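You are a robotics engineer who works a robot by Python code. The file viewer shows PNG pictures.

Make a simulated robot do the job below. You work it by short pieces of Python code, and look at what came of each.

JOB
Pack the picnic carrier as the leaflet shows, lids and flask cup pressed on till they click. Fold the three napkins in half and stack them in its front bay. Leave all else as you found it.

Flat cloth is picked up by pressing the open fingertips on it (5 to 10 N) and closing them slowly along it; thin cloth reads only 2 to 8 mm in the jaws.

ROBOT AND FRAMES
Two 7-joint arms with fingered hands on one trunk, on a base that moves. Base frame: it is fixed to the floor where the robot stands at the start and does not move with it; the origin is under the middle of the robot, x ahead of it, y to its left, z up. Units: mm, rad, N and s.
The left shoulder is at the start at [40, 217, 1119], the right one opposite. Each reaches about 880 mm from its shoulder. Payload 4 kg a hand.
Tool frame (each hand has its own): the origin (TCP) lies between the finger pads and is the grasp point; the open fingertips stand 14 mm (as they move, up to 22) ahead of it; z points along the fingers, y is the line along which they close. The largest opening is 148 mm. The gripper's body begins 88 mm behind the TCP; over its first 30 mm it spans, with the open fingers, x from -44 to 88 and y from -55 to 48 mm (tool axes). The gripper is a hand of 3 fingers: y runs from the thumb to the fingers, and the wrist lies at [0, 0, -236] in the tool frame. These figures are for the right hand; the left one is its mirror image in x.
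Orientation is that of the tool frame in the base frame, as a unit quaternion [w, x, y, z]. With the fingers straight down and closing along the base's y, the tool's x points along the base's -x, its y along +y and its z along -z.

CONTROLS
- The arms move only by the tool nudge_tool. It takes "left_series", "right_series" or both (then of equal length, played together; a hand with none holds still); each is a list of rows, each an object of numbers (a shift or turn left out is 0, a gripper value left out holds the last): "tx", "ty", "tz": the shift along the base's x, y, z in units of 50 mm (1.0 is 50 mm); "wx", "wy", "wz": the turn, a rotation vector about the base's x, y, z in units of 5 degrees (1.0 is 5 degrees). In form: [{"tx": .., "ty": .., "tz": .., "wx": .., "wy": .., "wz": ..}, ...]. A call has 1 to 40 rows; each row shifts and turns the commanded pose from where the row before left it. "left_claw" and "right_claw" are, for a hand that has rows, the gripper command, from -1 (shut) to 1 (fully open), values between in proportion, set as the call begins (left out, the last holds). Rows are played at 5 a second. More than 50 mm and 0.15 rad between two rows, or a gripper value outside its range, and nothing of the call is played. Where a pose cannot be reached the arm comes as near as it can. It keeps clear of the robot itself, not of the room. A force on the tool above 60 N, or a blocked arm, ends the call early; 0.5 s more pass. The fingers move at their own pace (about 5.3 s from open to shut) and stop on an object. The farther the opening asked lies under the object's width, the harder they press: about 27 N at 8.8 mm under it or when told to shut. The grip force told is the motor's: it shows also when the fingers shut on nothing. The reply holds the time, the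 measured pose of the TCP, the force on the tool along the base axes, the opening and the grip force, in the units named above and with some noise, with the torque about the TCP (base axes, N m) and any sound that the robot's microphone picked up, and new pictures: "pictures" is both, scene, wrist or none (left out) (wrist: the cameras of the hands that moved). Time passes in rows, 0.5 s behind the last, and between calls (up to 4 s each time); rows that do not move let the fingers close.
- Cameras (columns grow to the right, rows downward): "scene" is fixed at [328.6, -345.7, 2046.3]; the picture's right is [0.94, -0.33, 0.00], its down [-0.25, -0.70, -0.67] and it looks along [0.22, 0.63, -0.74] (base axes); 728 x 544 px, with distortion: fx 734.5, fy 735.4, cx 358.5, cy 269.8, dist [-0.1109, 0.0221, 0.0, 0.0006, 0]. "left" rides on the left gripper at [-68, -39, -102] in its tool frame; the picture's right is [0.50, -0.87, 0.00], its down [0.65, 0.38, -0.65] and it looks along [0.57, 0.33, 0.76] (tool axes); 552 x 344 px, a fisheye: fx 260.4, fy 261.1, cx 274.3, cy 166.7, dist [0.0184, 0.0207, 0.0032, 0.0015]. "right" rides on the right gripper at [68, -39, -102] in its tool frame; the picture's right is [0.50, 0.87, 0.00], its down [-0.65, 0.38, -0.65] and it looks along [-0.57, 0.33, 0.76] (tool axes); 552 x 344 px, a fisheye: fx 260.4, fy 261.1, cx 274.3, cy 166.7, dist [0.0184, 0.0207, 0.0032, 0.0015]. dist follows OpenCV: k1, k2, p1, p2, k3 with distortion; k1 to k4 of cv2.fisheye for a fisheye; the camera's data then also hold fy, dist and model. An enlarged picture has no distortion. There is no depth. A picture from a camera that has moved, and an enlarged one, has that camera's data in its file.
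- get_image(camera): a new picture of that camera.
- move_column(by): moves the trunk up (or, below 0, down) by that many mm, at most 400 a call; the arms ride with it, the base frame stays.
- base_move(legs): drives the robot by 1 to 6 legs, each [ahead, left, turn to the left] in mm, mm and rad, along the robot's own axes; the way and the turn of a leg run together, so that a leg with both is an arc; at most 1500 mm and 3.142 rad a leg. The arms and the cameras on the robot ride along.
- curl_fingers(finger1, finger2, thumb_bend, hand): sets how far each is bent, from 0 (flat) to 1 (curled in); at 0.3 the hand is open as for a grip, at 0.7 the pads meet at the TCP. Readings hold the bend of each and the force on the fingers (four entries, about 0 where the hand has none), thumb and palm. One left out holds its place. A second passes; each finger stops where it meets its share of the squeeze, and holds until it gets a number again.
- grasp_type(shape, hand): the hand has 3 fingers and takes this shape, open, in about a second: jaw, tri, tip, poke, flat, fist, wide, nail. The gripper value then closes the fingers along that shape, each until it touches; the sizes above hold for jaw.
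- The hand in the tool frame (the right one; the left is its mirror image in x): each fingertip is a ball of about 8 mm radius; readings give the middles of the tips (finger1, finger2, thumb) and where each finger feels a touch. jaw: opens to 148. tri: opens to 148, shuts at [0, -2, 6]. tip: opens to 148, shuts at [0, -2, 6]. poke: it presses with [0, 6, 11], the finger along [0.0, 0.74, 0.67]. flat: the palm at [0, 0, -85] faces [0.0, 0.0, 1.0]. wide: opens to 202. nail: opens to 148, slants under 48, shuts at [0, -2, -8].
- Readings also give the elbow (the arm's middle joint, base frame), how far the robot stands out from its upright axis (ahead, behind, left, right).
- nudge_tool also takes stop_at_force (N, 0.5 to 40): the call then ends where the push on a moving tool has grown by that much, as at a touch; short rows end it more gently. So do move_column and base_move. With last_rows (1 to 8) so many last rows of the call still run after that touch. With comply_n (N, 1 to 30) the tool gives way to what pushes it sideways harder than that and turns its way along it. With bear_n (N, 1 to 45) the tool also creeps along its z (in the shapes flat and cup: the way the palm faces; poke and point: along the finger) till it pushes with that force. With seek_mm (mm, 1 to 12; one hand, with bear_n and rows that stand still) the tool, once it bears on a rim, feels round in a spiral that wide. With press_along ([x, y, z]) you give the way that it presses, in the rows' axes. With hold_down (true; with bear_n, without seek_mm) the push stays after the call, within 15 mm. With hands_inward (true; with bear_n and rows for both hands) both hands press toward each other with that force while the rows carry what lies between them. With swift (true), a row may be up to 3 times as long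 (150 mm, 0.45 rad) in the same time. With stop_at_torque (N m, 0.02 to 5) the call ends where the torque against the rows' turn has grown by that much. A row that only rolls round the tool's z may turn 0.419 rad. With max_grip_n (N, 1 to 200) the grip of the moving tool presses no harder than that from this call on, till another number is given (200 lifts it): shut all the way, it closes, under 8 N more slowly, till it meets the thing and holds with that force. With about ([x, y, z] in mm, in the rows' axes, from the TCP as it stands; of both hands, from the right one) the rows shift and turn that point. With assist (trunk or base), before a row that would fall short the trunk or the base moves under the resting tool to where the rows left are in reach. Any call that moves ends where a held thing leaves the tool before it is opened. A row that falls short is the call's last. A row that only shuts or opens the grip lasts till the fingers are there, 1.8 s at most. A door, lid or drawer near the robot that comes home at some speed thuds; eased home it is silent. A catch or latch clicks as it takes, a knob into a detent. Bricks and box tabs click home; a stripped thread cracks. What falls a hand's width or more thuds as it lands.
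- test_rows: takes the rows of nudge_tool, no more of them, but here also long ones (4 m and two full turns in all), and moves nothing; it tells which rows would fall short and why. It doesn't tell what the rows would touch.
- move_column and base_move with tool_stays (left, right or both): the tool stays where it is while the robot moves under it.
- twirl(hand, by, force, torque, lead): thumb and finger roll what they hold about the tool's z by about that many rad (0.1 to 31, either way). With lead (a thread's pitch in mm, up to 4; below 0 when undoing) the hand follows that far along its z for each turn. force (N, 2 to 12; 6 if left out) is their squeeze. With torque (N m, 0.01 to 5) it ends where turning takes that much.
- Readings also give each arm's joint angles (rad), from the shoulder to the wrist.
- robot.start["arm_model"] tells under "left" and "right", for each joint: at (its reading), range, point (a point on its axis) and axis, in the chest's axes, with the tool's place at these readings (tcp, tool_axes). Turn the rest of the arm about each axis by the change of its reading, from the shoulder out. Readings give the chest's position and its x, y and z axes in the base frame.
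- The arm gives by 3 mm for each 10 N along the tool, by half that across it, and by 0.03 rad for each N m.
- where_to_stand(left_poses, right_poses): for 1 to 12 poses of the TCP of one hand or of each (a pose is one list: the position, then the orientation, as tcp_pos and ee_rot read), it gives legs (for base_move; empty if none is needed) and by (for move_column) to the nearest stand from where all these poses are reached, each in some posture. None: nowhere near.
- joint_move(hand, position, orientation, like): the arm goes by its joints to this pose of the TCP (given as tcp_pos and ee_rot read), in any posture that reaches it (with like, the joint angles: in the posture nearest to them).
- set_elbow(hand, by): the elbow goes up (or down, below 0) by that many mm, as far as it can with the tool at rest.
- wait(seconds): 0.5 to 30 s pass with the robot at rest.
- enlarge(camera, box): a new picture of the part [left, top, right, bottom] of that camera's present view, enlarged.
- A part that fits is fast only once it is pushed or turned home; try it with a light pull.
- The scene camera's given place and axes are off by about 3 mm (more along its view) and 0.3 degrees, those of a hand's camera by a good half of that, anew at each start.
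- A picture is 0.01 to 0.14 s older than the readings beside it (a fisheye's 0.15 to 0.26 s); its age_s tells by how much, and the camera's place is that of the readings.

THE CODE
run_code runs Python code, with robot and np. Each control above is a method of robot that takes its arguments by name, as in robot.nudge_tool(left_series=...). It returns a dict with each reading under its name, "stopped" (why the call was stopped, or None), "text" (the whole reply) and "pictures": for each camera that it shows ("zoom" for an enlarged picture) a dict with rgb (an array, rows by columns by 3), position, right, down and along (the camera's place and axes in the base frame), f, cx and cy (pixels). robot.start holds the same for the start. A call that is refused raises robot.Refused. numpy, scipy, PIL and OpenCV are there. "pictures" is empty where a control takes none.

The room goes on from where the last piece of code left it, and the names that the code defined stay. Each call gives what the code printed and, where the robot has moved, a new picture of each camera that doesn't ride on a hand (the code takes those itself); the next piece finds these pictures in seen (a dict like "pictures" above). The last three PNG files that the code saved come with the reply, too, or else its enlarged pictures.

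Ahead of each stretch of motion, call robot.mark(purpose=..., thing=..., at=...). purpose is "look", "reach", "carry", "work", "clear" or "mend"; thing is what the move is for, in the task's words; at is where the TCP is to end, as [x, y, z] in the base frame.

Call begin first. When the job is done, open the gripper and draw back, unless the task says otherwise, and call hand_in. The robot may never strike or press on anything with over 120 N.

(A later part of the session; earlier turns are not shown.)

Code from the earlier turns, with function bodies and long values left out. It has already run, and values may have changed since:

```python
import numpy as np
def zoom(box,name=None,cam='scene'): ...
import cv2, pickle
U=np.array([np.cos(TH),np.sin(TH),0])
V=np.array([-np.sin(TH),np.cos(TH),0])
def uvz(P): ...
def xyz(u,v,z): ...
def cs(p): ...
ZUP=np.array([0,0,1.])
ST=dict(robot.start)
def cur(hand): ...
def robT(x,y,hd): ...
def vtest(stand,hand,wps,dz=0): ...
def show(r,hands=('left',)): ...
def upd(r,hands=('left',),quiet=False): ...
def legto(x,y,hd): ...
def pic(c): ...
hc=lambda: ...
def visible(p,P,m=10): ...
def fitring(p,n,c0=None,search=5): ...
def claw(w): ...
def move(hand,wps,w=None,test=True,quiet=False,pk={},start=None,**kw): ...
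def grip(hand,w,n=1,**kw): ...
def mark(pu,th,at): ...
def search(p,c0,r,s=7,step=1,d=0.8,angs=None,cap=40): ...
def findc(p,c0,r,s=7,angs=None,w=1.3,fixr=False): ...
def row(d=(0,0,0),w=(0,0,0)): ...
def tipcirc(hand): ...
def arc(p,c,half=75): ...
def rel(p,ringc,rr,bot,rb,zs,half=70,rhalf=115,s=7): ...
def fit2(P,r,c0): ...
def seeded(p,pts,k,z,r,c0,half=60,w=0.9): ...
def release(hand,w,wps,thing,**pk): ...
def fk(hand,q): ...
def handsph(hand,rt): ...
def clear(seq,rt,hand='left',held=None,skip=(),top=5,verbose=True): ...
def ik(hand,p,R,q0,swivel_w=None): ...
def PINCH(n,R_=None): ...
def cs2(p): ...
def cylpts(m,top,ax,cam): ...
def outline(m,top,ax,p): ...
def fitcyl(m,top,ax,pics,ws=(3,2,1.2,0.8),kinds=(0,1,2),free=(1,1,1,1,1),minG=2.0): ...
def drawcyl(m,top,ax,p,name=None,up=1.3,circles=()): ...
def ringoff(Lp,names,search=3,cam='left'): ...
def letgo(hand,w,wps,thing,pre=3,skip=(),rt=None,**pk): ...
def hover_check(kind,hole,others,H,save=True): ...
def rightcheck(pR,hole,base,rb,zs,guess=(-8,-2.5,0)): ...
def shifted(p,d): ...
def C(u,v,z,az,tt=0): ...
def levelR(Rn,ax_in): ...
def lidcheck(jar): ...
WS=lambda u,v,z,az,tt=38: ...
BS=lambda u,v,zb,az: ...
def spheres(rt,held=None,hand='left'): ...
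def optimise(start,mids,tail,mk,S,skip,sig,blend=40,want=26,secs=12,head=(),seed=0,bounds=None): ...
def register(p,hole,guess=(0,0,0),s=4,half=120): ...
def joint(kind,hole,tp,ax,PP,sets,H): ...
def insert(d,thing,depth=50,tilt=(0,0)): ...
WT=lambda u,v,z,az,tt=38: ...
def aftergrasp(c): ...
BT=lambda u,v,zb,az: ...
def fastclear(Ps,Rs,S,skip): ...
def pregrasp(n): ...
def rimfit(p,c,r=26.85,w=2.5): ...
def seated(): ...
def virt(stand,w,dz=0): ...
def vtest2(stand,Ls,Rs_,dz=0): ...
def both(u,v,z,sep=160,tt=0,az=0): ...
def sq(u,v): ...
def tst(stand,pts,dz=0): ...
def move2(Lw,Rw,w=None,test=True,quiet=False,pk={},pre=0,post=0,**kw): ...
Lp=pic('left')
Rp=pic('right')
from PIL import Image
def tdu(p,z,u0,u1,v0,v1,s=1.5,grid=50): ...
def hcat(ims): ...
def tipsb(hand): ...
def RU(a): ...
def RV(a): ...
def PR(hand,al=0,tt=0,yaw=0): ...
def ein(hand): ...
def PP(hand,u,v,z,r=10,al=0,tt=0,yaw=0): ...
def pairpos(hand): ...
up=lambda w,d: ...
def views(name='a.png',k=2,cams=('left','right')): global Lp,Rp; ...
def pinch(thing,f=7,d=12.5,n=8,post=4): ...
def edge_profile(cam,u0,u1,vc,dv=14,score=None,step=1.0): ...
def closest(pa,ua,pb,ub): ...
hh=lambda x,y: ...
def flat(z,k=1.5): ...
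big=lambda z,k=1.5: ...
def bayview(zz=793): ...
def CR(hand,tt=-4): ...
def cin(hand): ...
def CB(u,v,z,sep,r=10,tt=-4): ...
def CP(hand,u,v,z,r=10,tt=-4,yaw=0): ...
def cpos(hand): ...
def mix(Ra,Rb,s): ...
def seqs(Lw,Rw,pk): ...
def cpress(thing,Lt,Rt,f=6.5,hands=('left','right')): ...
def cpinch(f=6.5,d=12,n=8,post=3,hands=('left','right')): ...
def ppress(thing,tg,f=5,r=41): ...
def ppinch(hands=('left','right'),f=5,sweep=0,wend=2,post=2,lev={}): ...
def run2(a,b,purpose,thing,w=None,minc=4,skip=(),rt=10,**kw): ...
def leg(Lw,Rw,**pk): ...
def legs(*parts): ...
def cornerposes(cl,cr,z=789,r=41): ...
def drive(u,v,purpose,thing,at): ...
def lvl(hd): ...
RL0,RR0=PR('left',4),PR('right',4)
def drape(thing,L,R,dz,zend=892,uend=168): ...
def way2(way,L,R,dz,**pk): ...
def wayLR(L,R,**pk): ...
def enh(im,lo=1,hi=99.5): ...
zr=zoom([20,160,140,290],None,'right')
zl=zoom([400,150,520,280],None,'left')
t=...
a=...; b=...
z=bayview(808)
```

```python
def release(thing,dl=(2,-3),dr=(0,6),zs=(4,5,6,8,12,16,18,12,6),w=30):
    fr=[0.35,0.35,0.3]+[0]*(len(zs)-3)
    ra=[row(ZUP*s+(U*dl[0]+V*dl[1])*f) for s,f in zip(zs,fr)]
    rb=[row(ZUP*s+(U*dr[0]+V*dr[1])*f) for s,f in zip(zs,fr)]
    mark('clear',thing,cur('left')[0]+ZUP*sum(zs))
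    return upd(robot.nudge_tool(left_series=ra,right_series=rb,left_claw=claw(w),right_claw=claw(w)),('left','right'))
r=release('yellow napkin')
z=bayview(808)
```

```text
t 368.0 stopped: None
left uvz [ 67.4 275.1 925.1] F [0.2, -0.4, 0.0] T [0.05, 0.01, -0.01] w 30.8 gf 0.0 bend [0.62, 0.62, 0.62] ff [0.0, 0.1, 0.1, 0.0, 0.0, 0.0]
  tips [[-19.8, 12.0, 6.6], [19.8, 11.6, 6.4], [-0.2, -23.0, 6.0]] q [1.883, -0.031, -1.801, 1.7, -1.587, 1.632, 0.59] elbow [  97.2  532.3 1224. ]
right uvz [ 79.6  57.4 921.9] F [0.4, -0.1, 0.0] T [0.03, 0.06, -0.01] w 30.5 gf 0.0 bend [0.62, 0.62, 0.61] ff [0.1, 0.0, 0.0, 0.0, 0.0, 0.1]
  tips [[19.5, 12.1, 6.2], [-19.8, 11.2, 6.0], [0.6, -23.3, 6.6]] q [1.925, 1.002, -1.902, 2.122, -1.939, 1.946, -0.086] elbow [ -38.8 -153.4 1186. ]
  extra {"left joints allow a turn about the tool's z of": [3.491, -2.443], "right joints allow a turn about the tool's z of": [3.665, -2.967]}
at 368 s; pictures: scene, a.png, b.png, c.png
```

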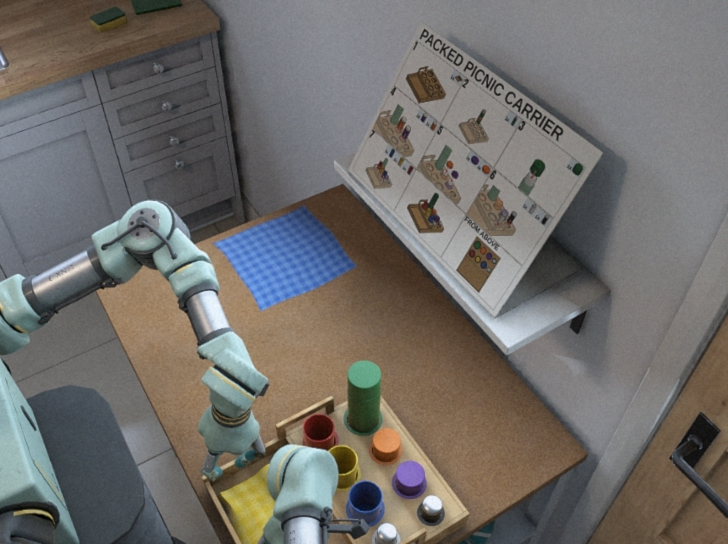

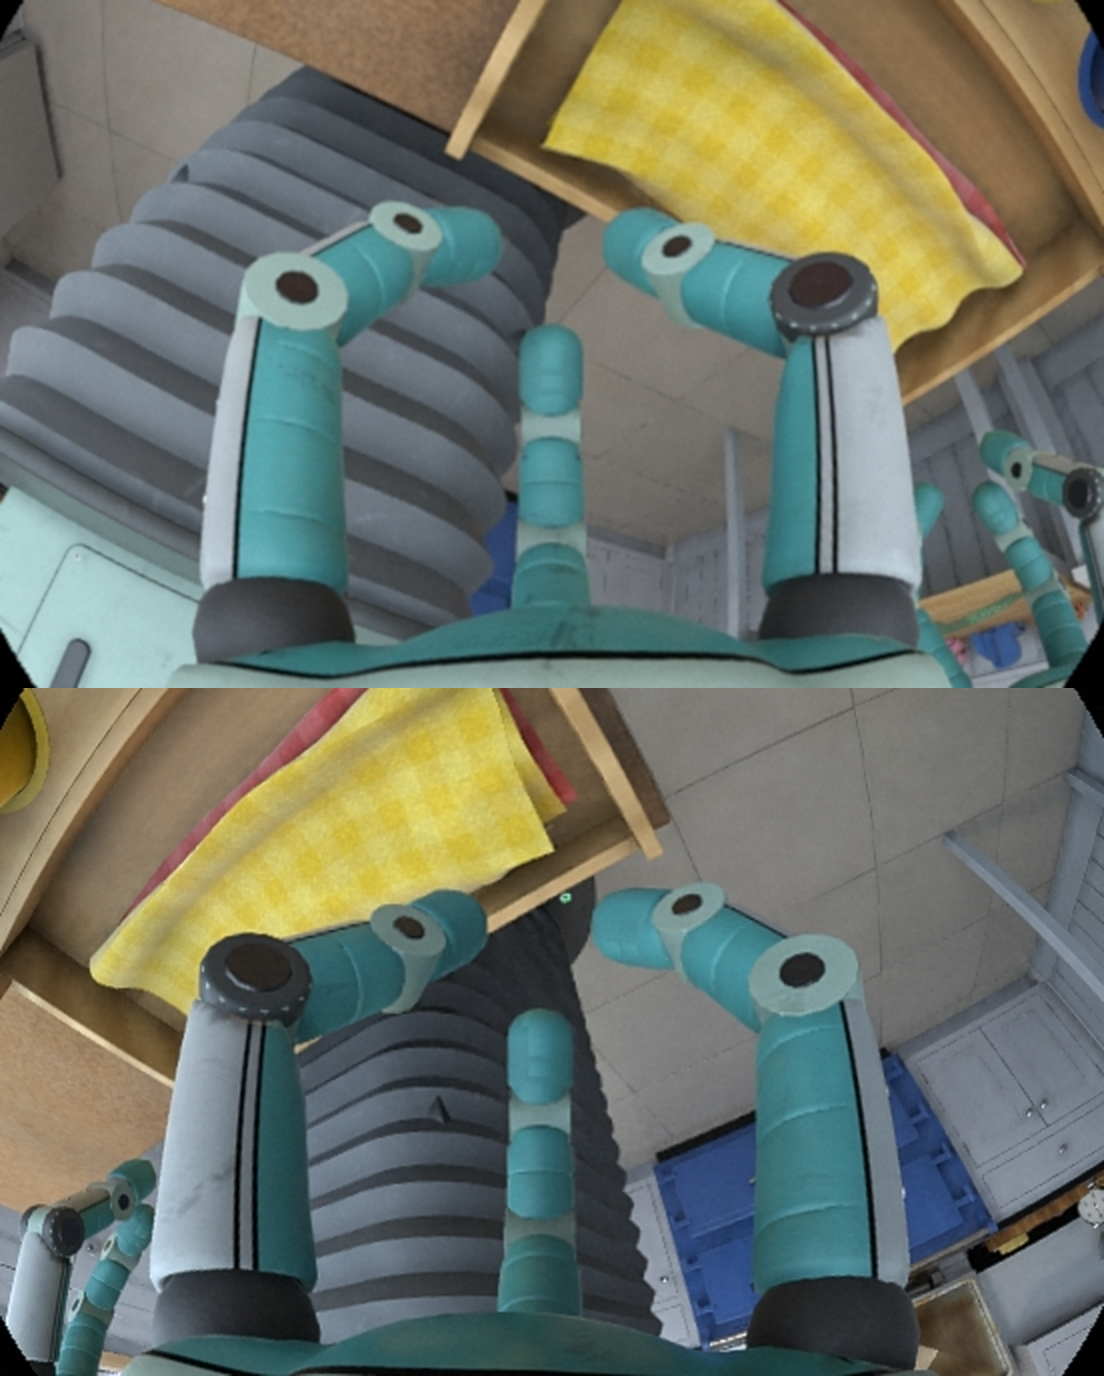

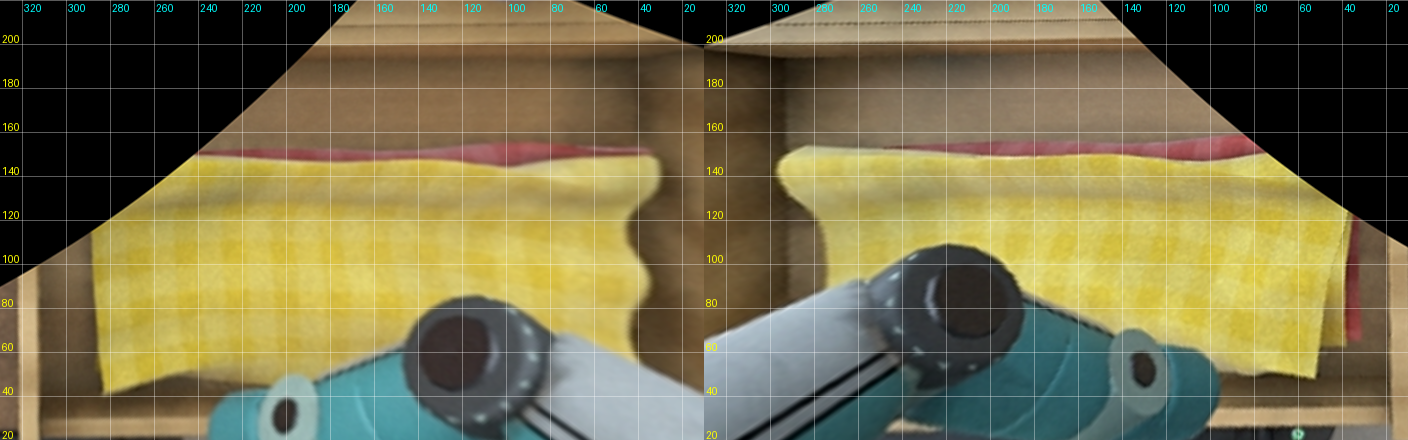

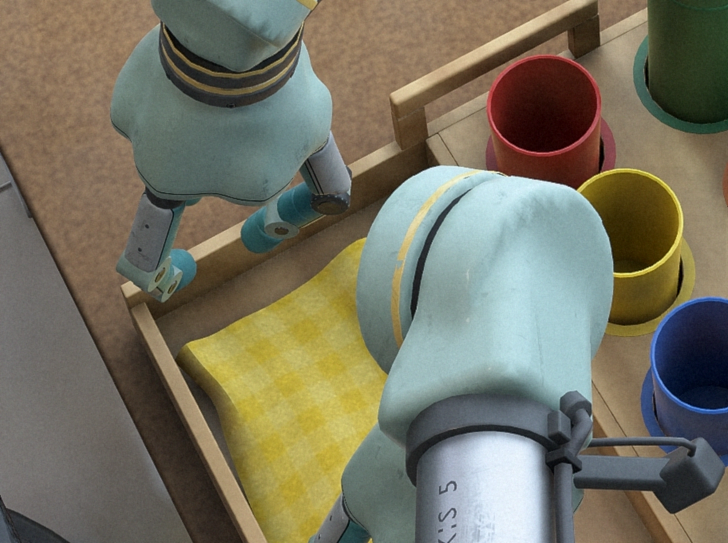

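```python
import linecache
ks=[k for k in linecache.cache if k.startswith('<')]
print(len(ks),ks[-5:])
out=[]
for k in ks:
    e=linecache.cache[k]
    if len(e)<3: continue
    s=''.join(e[2])
    if ('ppinch(' in s or 'ppress(' in s or 'bear_n' in s and 'napkin' in s):
        ls=[l for l in s.split('\n') if ('ppinch(' in l or 'ppress(' in l or 'bear_n' in l or 'cornerposes(' in l or 'claw' in l)]
        out.append(k+'\n   '+'\n   '.join(l.strip()[:230] for l in ls))
print('\n'.join(out)[-7000:])
```

```text
0 []
at 368 s; pictures: none, as the robot has not moved
```

```python
z=zoom([200,190,370,320],'a.png')
tdu(z,780,260,580,610,930,2.5,20).save('b.png')
```

```text
at 368 s; pictures: a.png, b.png
```

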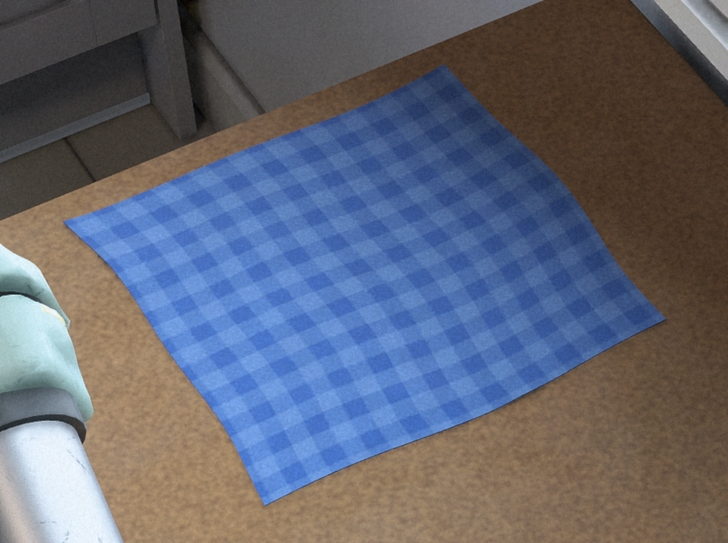

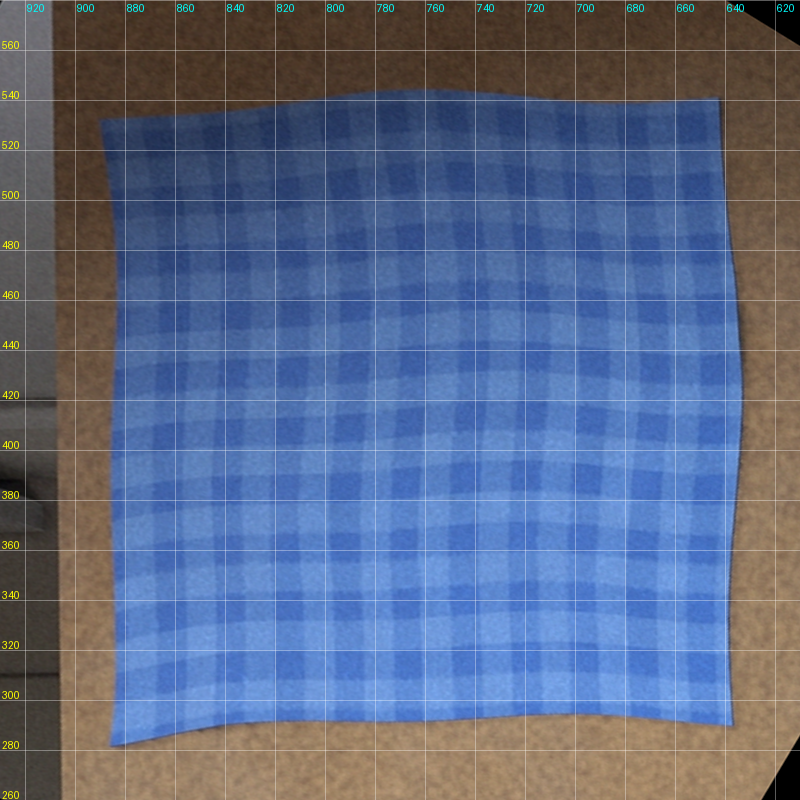

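```python
Lg,Rg=cornerposes((328,870),(334,666))
for vb in (770,):
    print(tst(sq(-262,vb),[((Lg[0]+ZUP*60,Lg[1]),(Rg[0]+ZUP*60,Rg[1])),(Lg,Rg),((Lg[0]+ZUP*150-U*60,Lg[1]),(Rg[0]+ZUP*150-U*60,Rg[1]))]))
r=drive(-262,770,'reach','blue napkin',Lg[0])
z=zoom([170,400,370,544],'c.png')
```

```text
every row is in reach
t 371.1 None base [-260.9  770.7    0. ] -0.0 [ 95. 696. 925.] [107. 479. 922.]
at 371 s; pictures: scene, c.png
```

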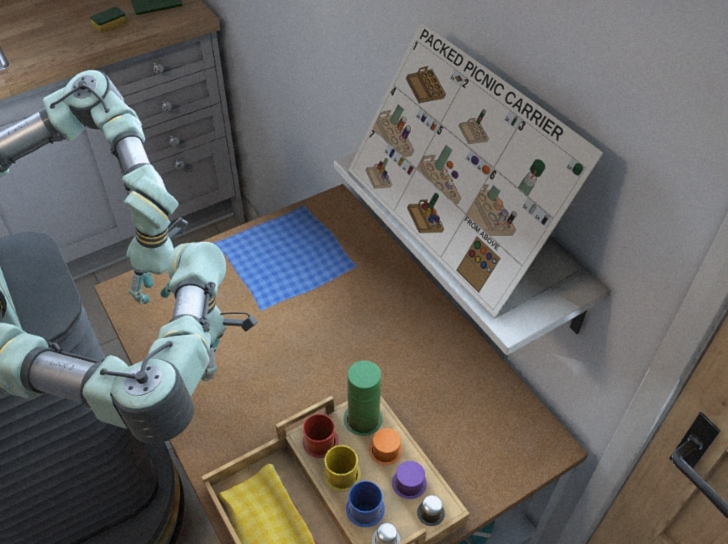

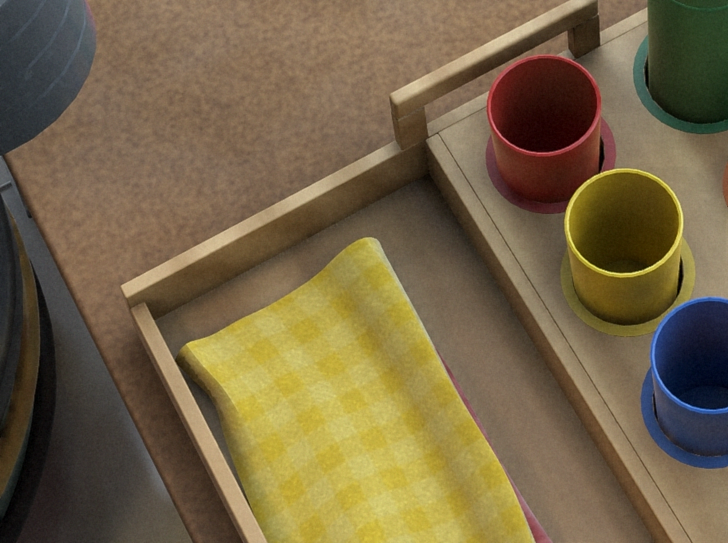

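```python
Lg,Rg=cornerposes((327,870),(332,666),z=835,r=37)
a,b=legs(([(Lg[0]+ZUP*40-U*30,Lg[1]),Lg],[(Rg[0]+ZUP*40-U*30,Rg[1]),Rg],dict(vmax=36,acc=12,blend=40)))
r=run2(a,b,'reach','blue napkin',w=58,rt=37)
views(); hcat([tdu(Lp,781,260,420,800,940,4,10),tdu(Rp,781,260,420,590,730,4,10)]).save('b.png')
for hd in ('left','right'): print(hd,np.round(uvz(tipsb(hd)),1).tolist())
```

```text
clearance: [(48, 'table', 'f2', 13.0), (249, 'shelf', 'wrist', 12.7)] of 13
  clearance: [(48, 'table', 'f2', 13.0), (111, 'shelf', 'wrist', 13.0)] of 13
t 374.9 stopped: None
left uvz [327.  886.7 842.2] F [0.2, -0.3, 0.2] T [0.06, 0.04, 0.01] w 58.2 gf 0.0 bend [0.54, 0.54, 0.54] ff [0.0, 0.0, 0.0, 0.0, 0.0, 0.0]
  tips [[-31.9, 18.8, 5.7], [31.5, 18.7, 6.0], [0.3, -36.3, 6.6]] q [1.749, 0.255, -2.058, 1.248, -1.735, 1.504, -0.056] elbow [ 133.  1058.5 1169. ]
right uvz [332.1 648.2 842.2] F [-0.1, 0.4, 0.0] T [-0.05, -0.06, 0.0] w 57.4 gf 0.1 bend [0.54, 0.54, 0.54] ff [0.1, 0.1, 0.0, 0.0, 0.0, 0.0]
  tips [[33.1, 18.7, 6.6], [-32.1, 18.4, 6.5], [-0.2, -37.1, 5.9]] q [1.637, 0.323, -1.836, 1.239, -1.993, 1.696, -0.136] elbow [ 132.7  470.1 1135. ]
  extra {"left joints allow a turn about the tool's z of": [2.793, -3.142], "right joints allow a turn about the tool's z of": [3.491, -2.793]}
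left [[326.7, 924.0, 839.0], [295.0, 869.3, 835.1], [358.2, 868.8, 834.3]]
right [[332.5, 609.8, 838.2], [300.2, 666.3, 834.4], [364.2, 666.5, 835.0]]
at 375 s; pictures: scene, a.png, b.png
```

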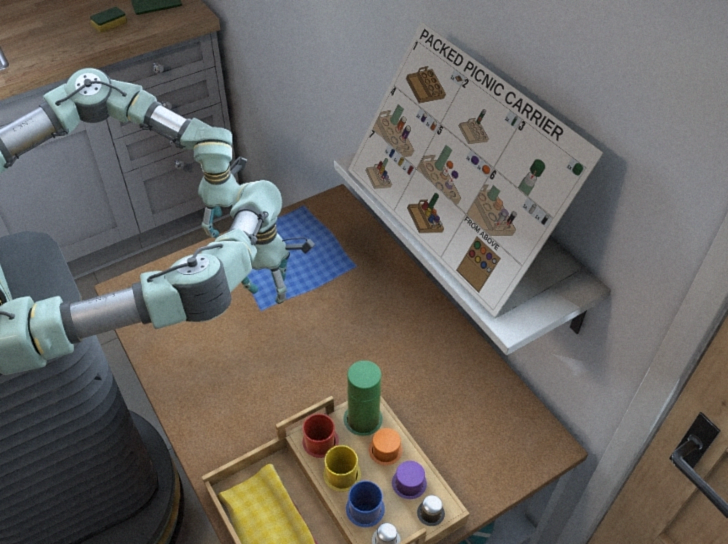

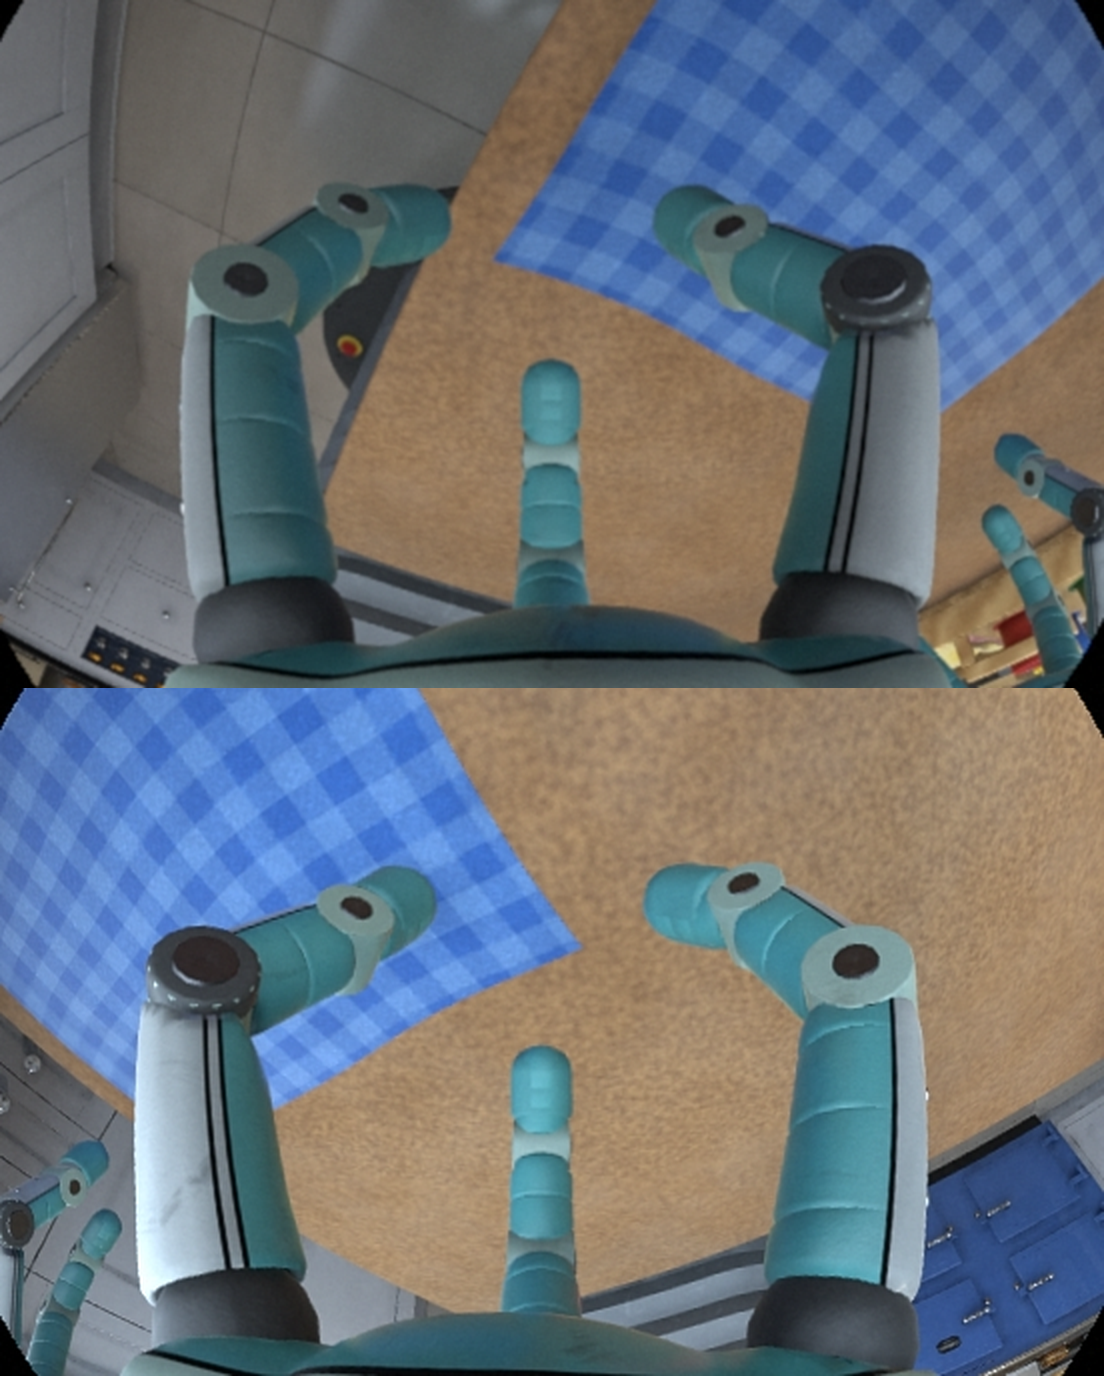

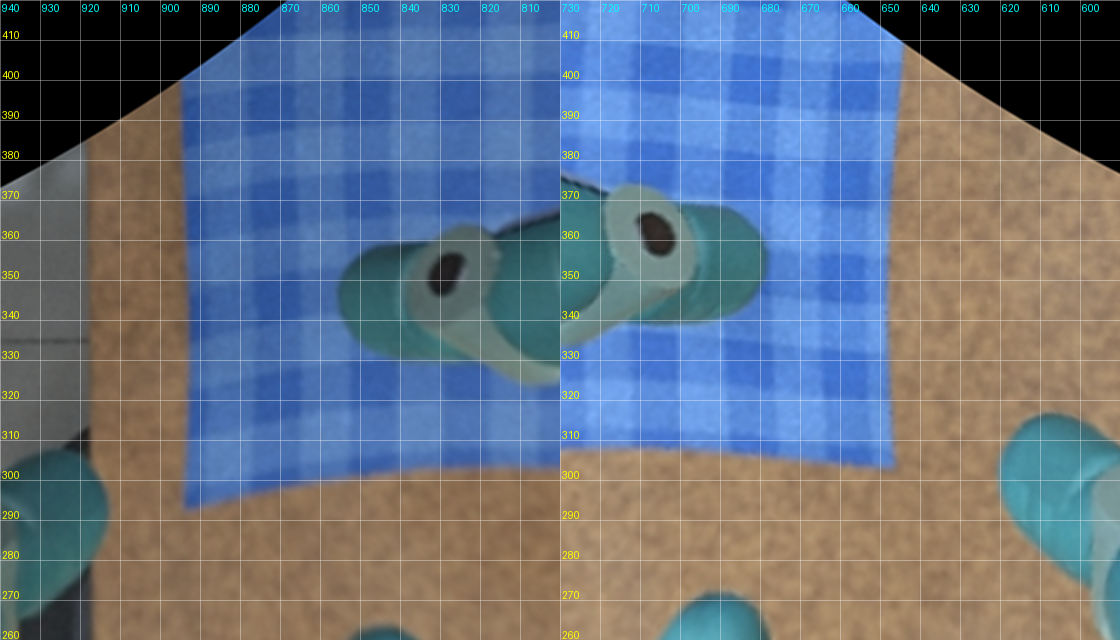

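```python
r=ppress('blue napkin',{'left':(332,873,0,0),'right':(335,668,0,0)},f=5,r=37)
for hd in ('left','right'): print(hd,ST.get(hd+'_touch'),[ (k,v) for k,v in ST.items() if hd in k and ('touch' in k or 'feel' in k)])
views()
```

```text
t 377.7 stopped: None
left uvz [331.8 891.1 795.7] F [0.1, -0.9, 3.2] T [0.03, 0.11, 0.03] w 58.5 gf 0.1 bend [0.54, 0.54, 0.54] ff [0.0, 0.7, 0.0, 0.1, 0.1, 0.1]
  tips [[-31.9, 18.8, 5.7], [31.5, 18.7, 6.0], [0.3, -36.3, 6.6]] q [1.658, 0.236, -2.072, 1.183, -1.761, 1.443, -0.052] elbow [ 136.7 1051.6 1136. ]
right uvz [334.9 650.3 796.4] F [-0.4, 0.3, 5.0] T [0.1, 0.03, 0.01] w 57.7 gf 0.0 bend [0.54, 0.55, 0.54] ff [0.0, 0.0, 0.0, 0.0, 0.0, 0.1]
  tips [[33.1, 18.7, 6.6], [-30.8, 18.1, 4.2], [-0.2, -37.1, 5.9]] q [1.552, 0.3, -1.841, 1.182, -2.014, 1.623, -0.122] elbow [ 134.5  478.9 1104. ]
  extra {'left_mean force': [0.03, -0.52, 0.78], 'left_touch': [None, [33.6, 14.1, 15.0], None], 'right_mean force': [-0.05, -0.02, 1.1], "left joints allow a turn about the tool's z of": [2.793, -3.142], "right joints allow a turn about the tool's z of": [3.491, -2.793]}
left [[331.5, 928.4, 792.8], [299.9, 873.6, 788.3], [363.1, 873.2, 787.8]]
right [[335.2, 611.9, 792.4], [303.9, 667.6, 791.1], [367.0, 668.5, 789.2]]
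left [None, [33.6, 14.1, 15.0], None] [('left_touch', [None, [33.6, 14.1, 15.0], None])]
right [None, [-38.1, 15.2, 14.2], None] [('right_touch', [None, [-38.1, 15.2, 14.2], None])]
at 378 s; pictures: scene, a.png
```

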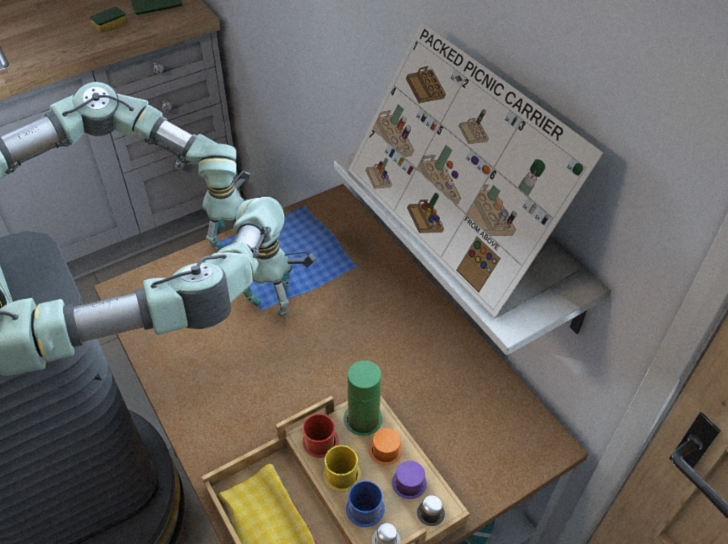

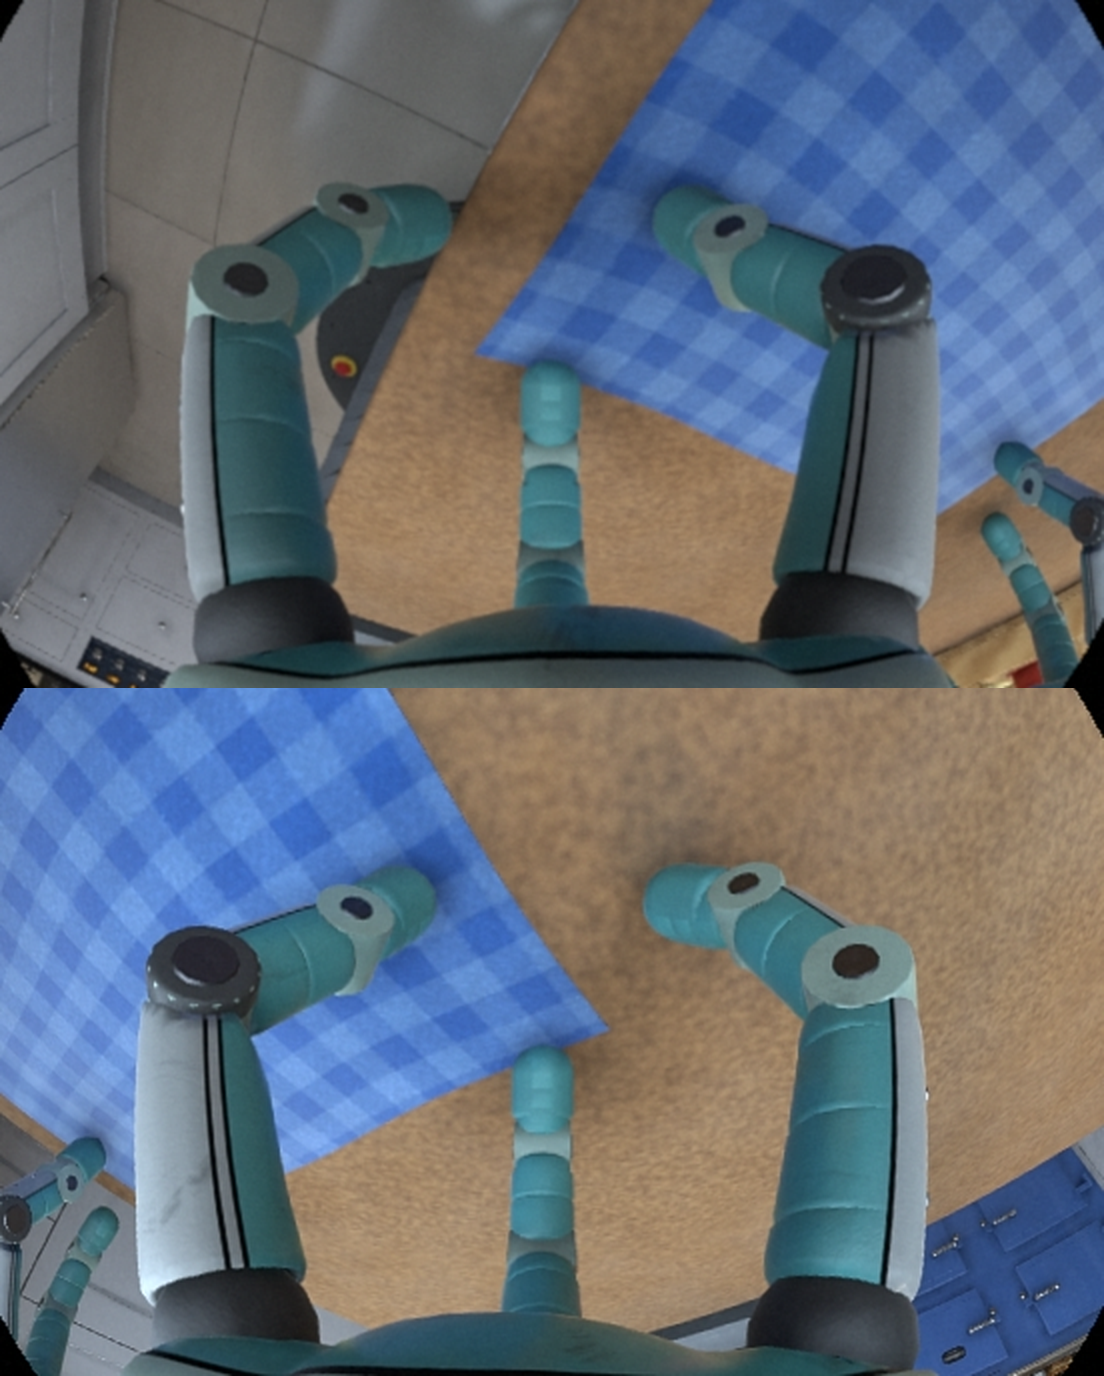

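```python
print(U,V)
for hd,T0,T,F in (('left',[0.06,0.04,0.01],[0.03,0.11,0.03],3.0),('right',[-0.05,-0.06,0],[0.1,0.03,0.01],5.0)):
    d=np.array(T)-T0; print(hd,'about V',d@V,'about U',d@U,'lever u',-(d@V)/F*1000,'lever v',(d@U)/F*1000)
hcat([Image.fromarray(zoom([235,150,315,230],None,'left')['rgb']),Image.fromarray(zoom([235,150,315,230],None,'right')['rgb'])]).save('a.png')
```

```text
[1.  0.2 0. ] [-0.2  1.   0. ]
left about V 0.07452141042553845 about U -0.015702209659422147 lever u -24.84047014184615 lever v -5.234069886474049
right about V 0.058863397632817505 about U 0.16472735176381859 lever u -11.7726795265635 lever v 32.94547035276372
at 378 s; pictures: a.png
```

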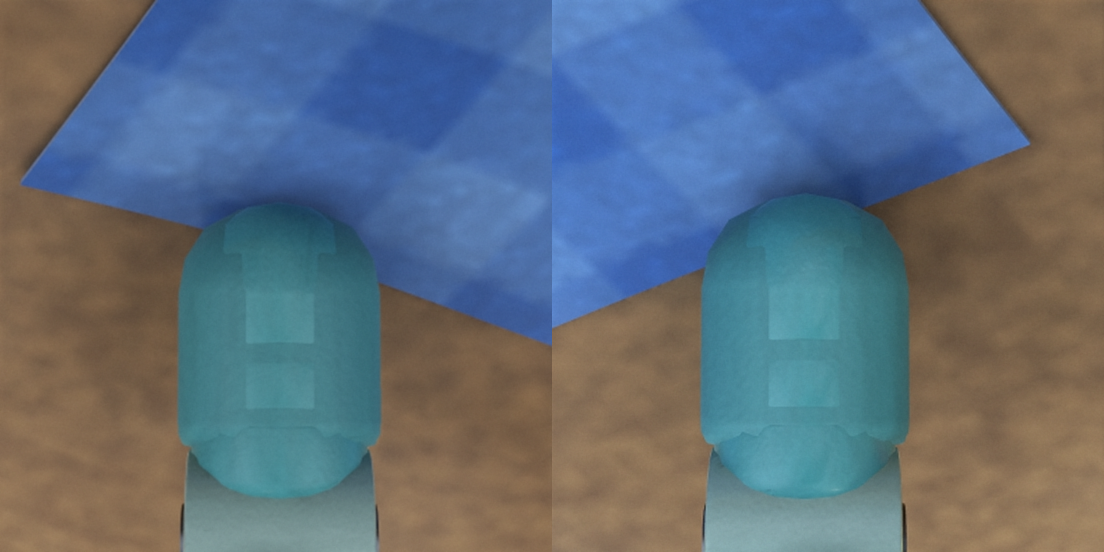

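```python
r=ppinch(('left','right'),f=6,sweep=4,wend=2,lev={'left':-0.5,'right':-0.6})
views()
```

```text
t 380.8 stopped: None
left uvz [336.5 877.  792.9] F [-0.3, -1.1, 1.0] T [0.01, -0.02, 0.02] w 13.7 gf 27.0 bend [0.74, 0.72, 0.63] ff [0.0, 0.1, 0.1, 0.1, 0.0, 0.0]
  tips [[1.2, -6.0, 2.8], [5.6, 2.2, 2.7], [0.3, -15.3, 1.7]] q [1.642, 0.192, -2.066, 1.119, -1.747, 1.457, -0.079] elbow [ 139.7 1035.7 1131. ]
right uvz [338.7 665.2 795.8] F [-1.3, 0.4, 5.5] T [0.08, 0.08, 0.02] w 8.4 gf 27.4 bend [0.72, 0.7, 0.72] ff [0.0, 0.0, 0.0, 0.0, 0.0, 0.0]
  tips [[-2.7, 7.7, 5.7], [-13.4, 6.2, -1.2], [0.4, -1.3, 2.2]] q [1.548, 0.25, -1.843, 1.121, -2.002, 1.637, -0.143] elbow [ 138.   496.6 1103. ]
  extra {'left_mean force': [-1.77, -0.39, 5.06], 'right_mean force': [-0.01, -0.63, 5.53], "left joints allow a turn about the tool's z of": [2.793, -3.142], "right joints allow a turn about the tool's z of": [3.491, -2.793]}
left [[341.0, 873.1, 789.8], [331.7, 873.4, 790.0], [349.6, 869.2, 790.5]]
right [[330.7, 663.3, 790.3], [326.6, 673.8, 796.5], [340.0, 665.4, 793.6]]
at 381 s; pictures: scene, a.png
```

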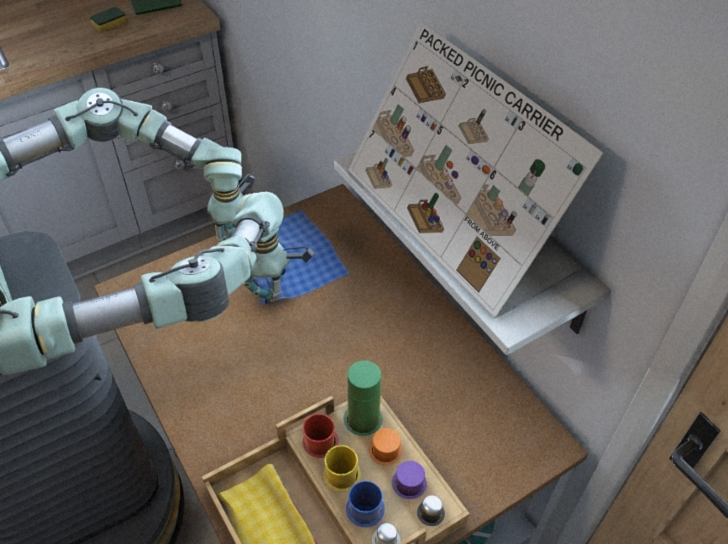

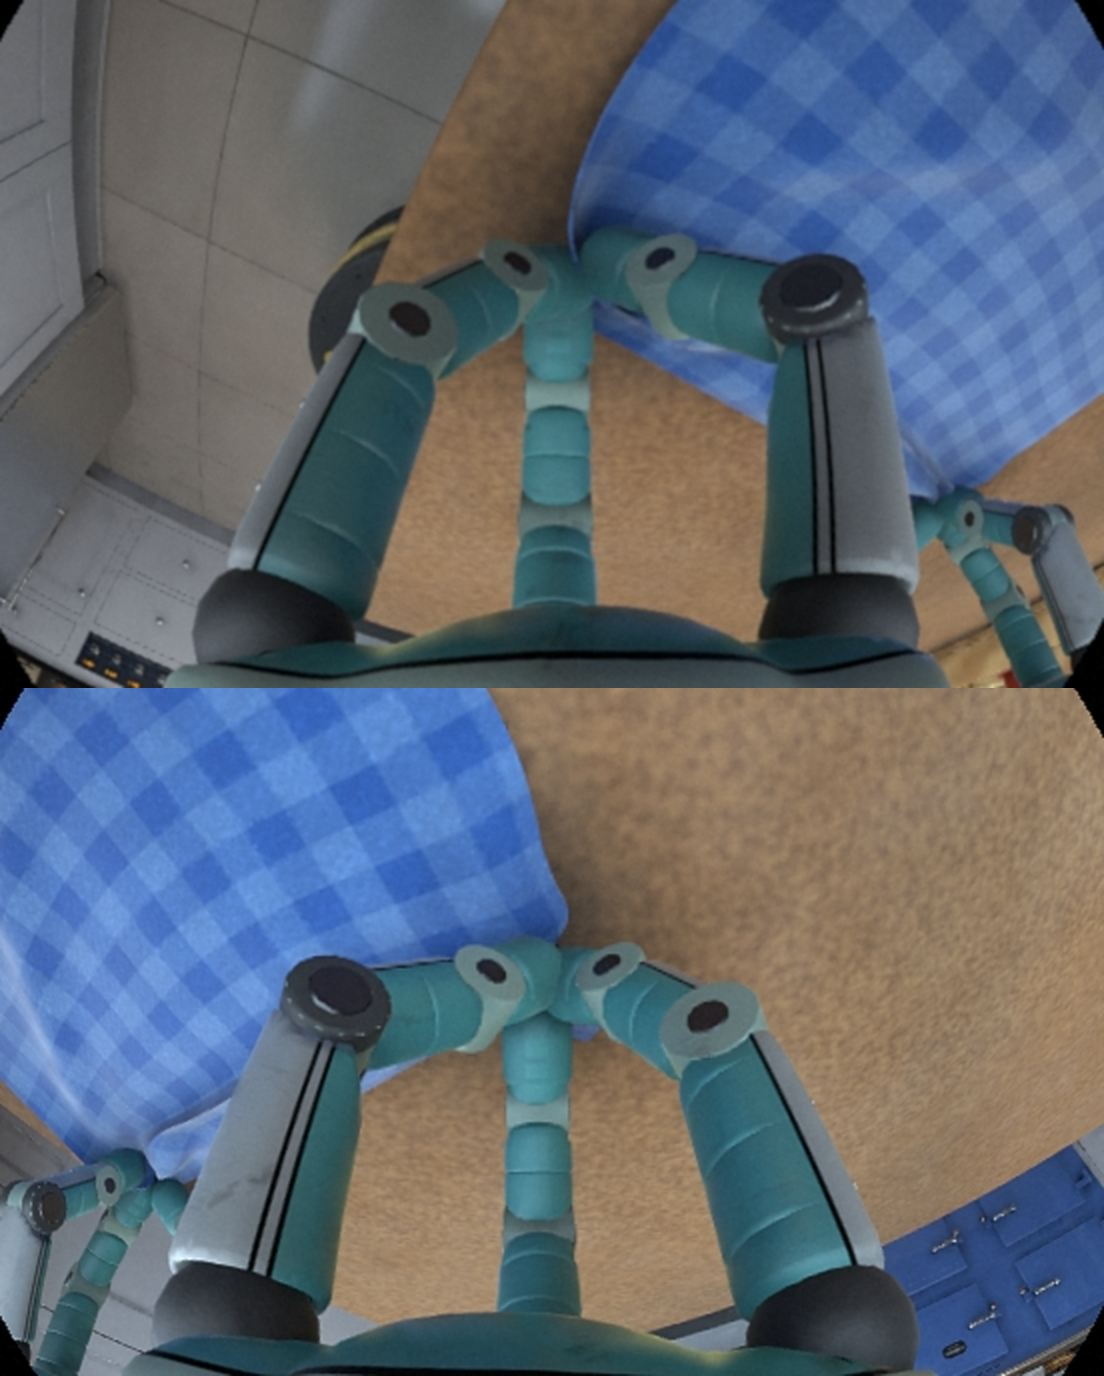

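```python
mark('carry','blue napkin',cur('left')[0]+ZUP*35)
rows=[row(ZUP*s) for s in (5,8,8,8,6)]
r=upd(robot.nudge_tool(left_series=rows,right_series=rows),('left','right'))
views()
zr=zoom([10,170,130,290],None,'right'); zl=zoom([410,170,530,290],None,'left')
hcat([Image.fromarray(zr['rgb']),Image.fromarray(zl['rgb'])]).save('b.png')
z=zoom([190,190,370,325],'c.png')
for hd in ('left','right'): print(hd,np.round(uvz(tipsb(hd)),1).tolist())
```

```text
t 382.2 stopped: stopped in row 5 (right hand): the held thing left the tool; the commanded pose is now the measured one
left uvz [336.5 876.8 821. ] F [0.2, -0.3, -0.4] T [0.03, 0.04, -0.02] w 0.0 gf 26.8 bend [0.89, 0.83, 0.83] ff [0.0, 0.0, 0.0, 0.1, 0.0, 0.0]
  tips [[24.9, -19.1, -18.3], [-22.1, -2.4, -9.3], [0.0, 4.1, -2.3]] q [1.696, 0.202, -2.061, 1.152, -1.735, 1.497, -0.087] elbow [ 138.5 1040.  1150. ]
right uvz [339.1 664.4 822.5] F [0.0, -0.2, 0.2] T [0.05, -0.06, -0.02] w 0.0 gf 0.1 bend [0.72, 0.66, 0.77] ff [0.0, 0.0, 0.1, 0.0, 0.1, 0.0]
  tips [[-2.7, 7.7, 5.7], [-15.6, 5.3, 6.2], [0.7, -5.1, 7.0]] q [1.599, 0.26, -1.843, 1.15, -1.988, 1.676, -0.15] elbow [ 137.2  492.7 1121. ]
  extra {"left joints allow a turn about the tool's z of": [2.793, -3.142], "right joints allow a turn about the tool's z of": [3.491, -2.793], 'stopped in row 5 (right hand)': 'the held thing left the tool; the commanded pose is now the measured one'}
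left [[340.7, 844.4, 837.0], [349.7, 894.0, 831.5], [333.0, 878.6, 823.5]]
right [[331.0, 662.5, 817.0], [326.6, 674.8, 815.6], [343.8, 665.9, 815.3]]
at 382 s; pictures: scene, a.png, b.png, c.png
```

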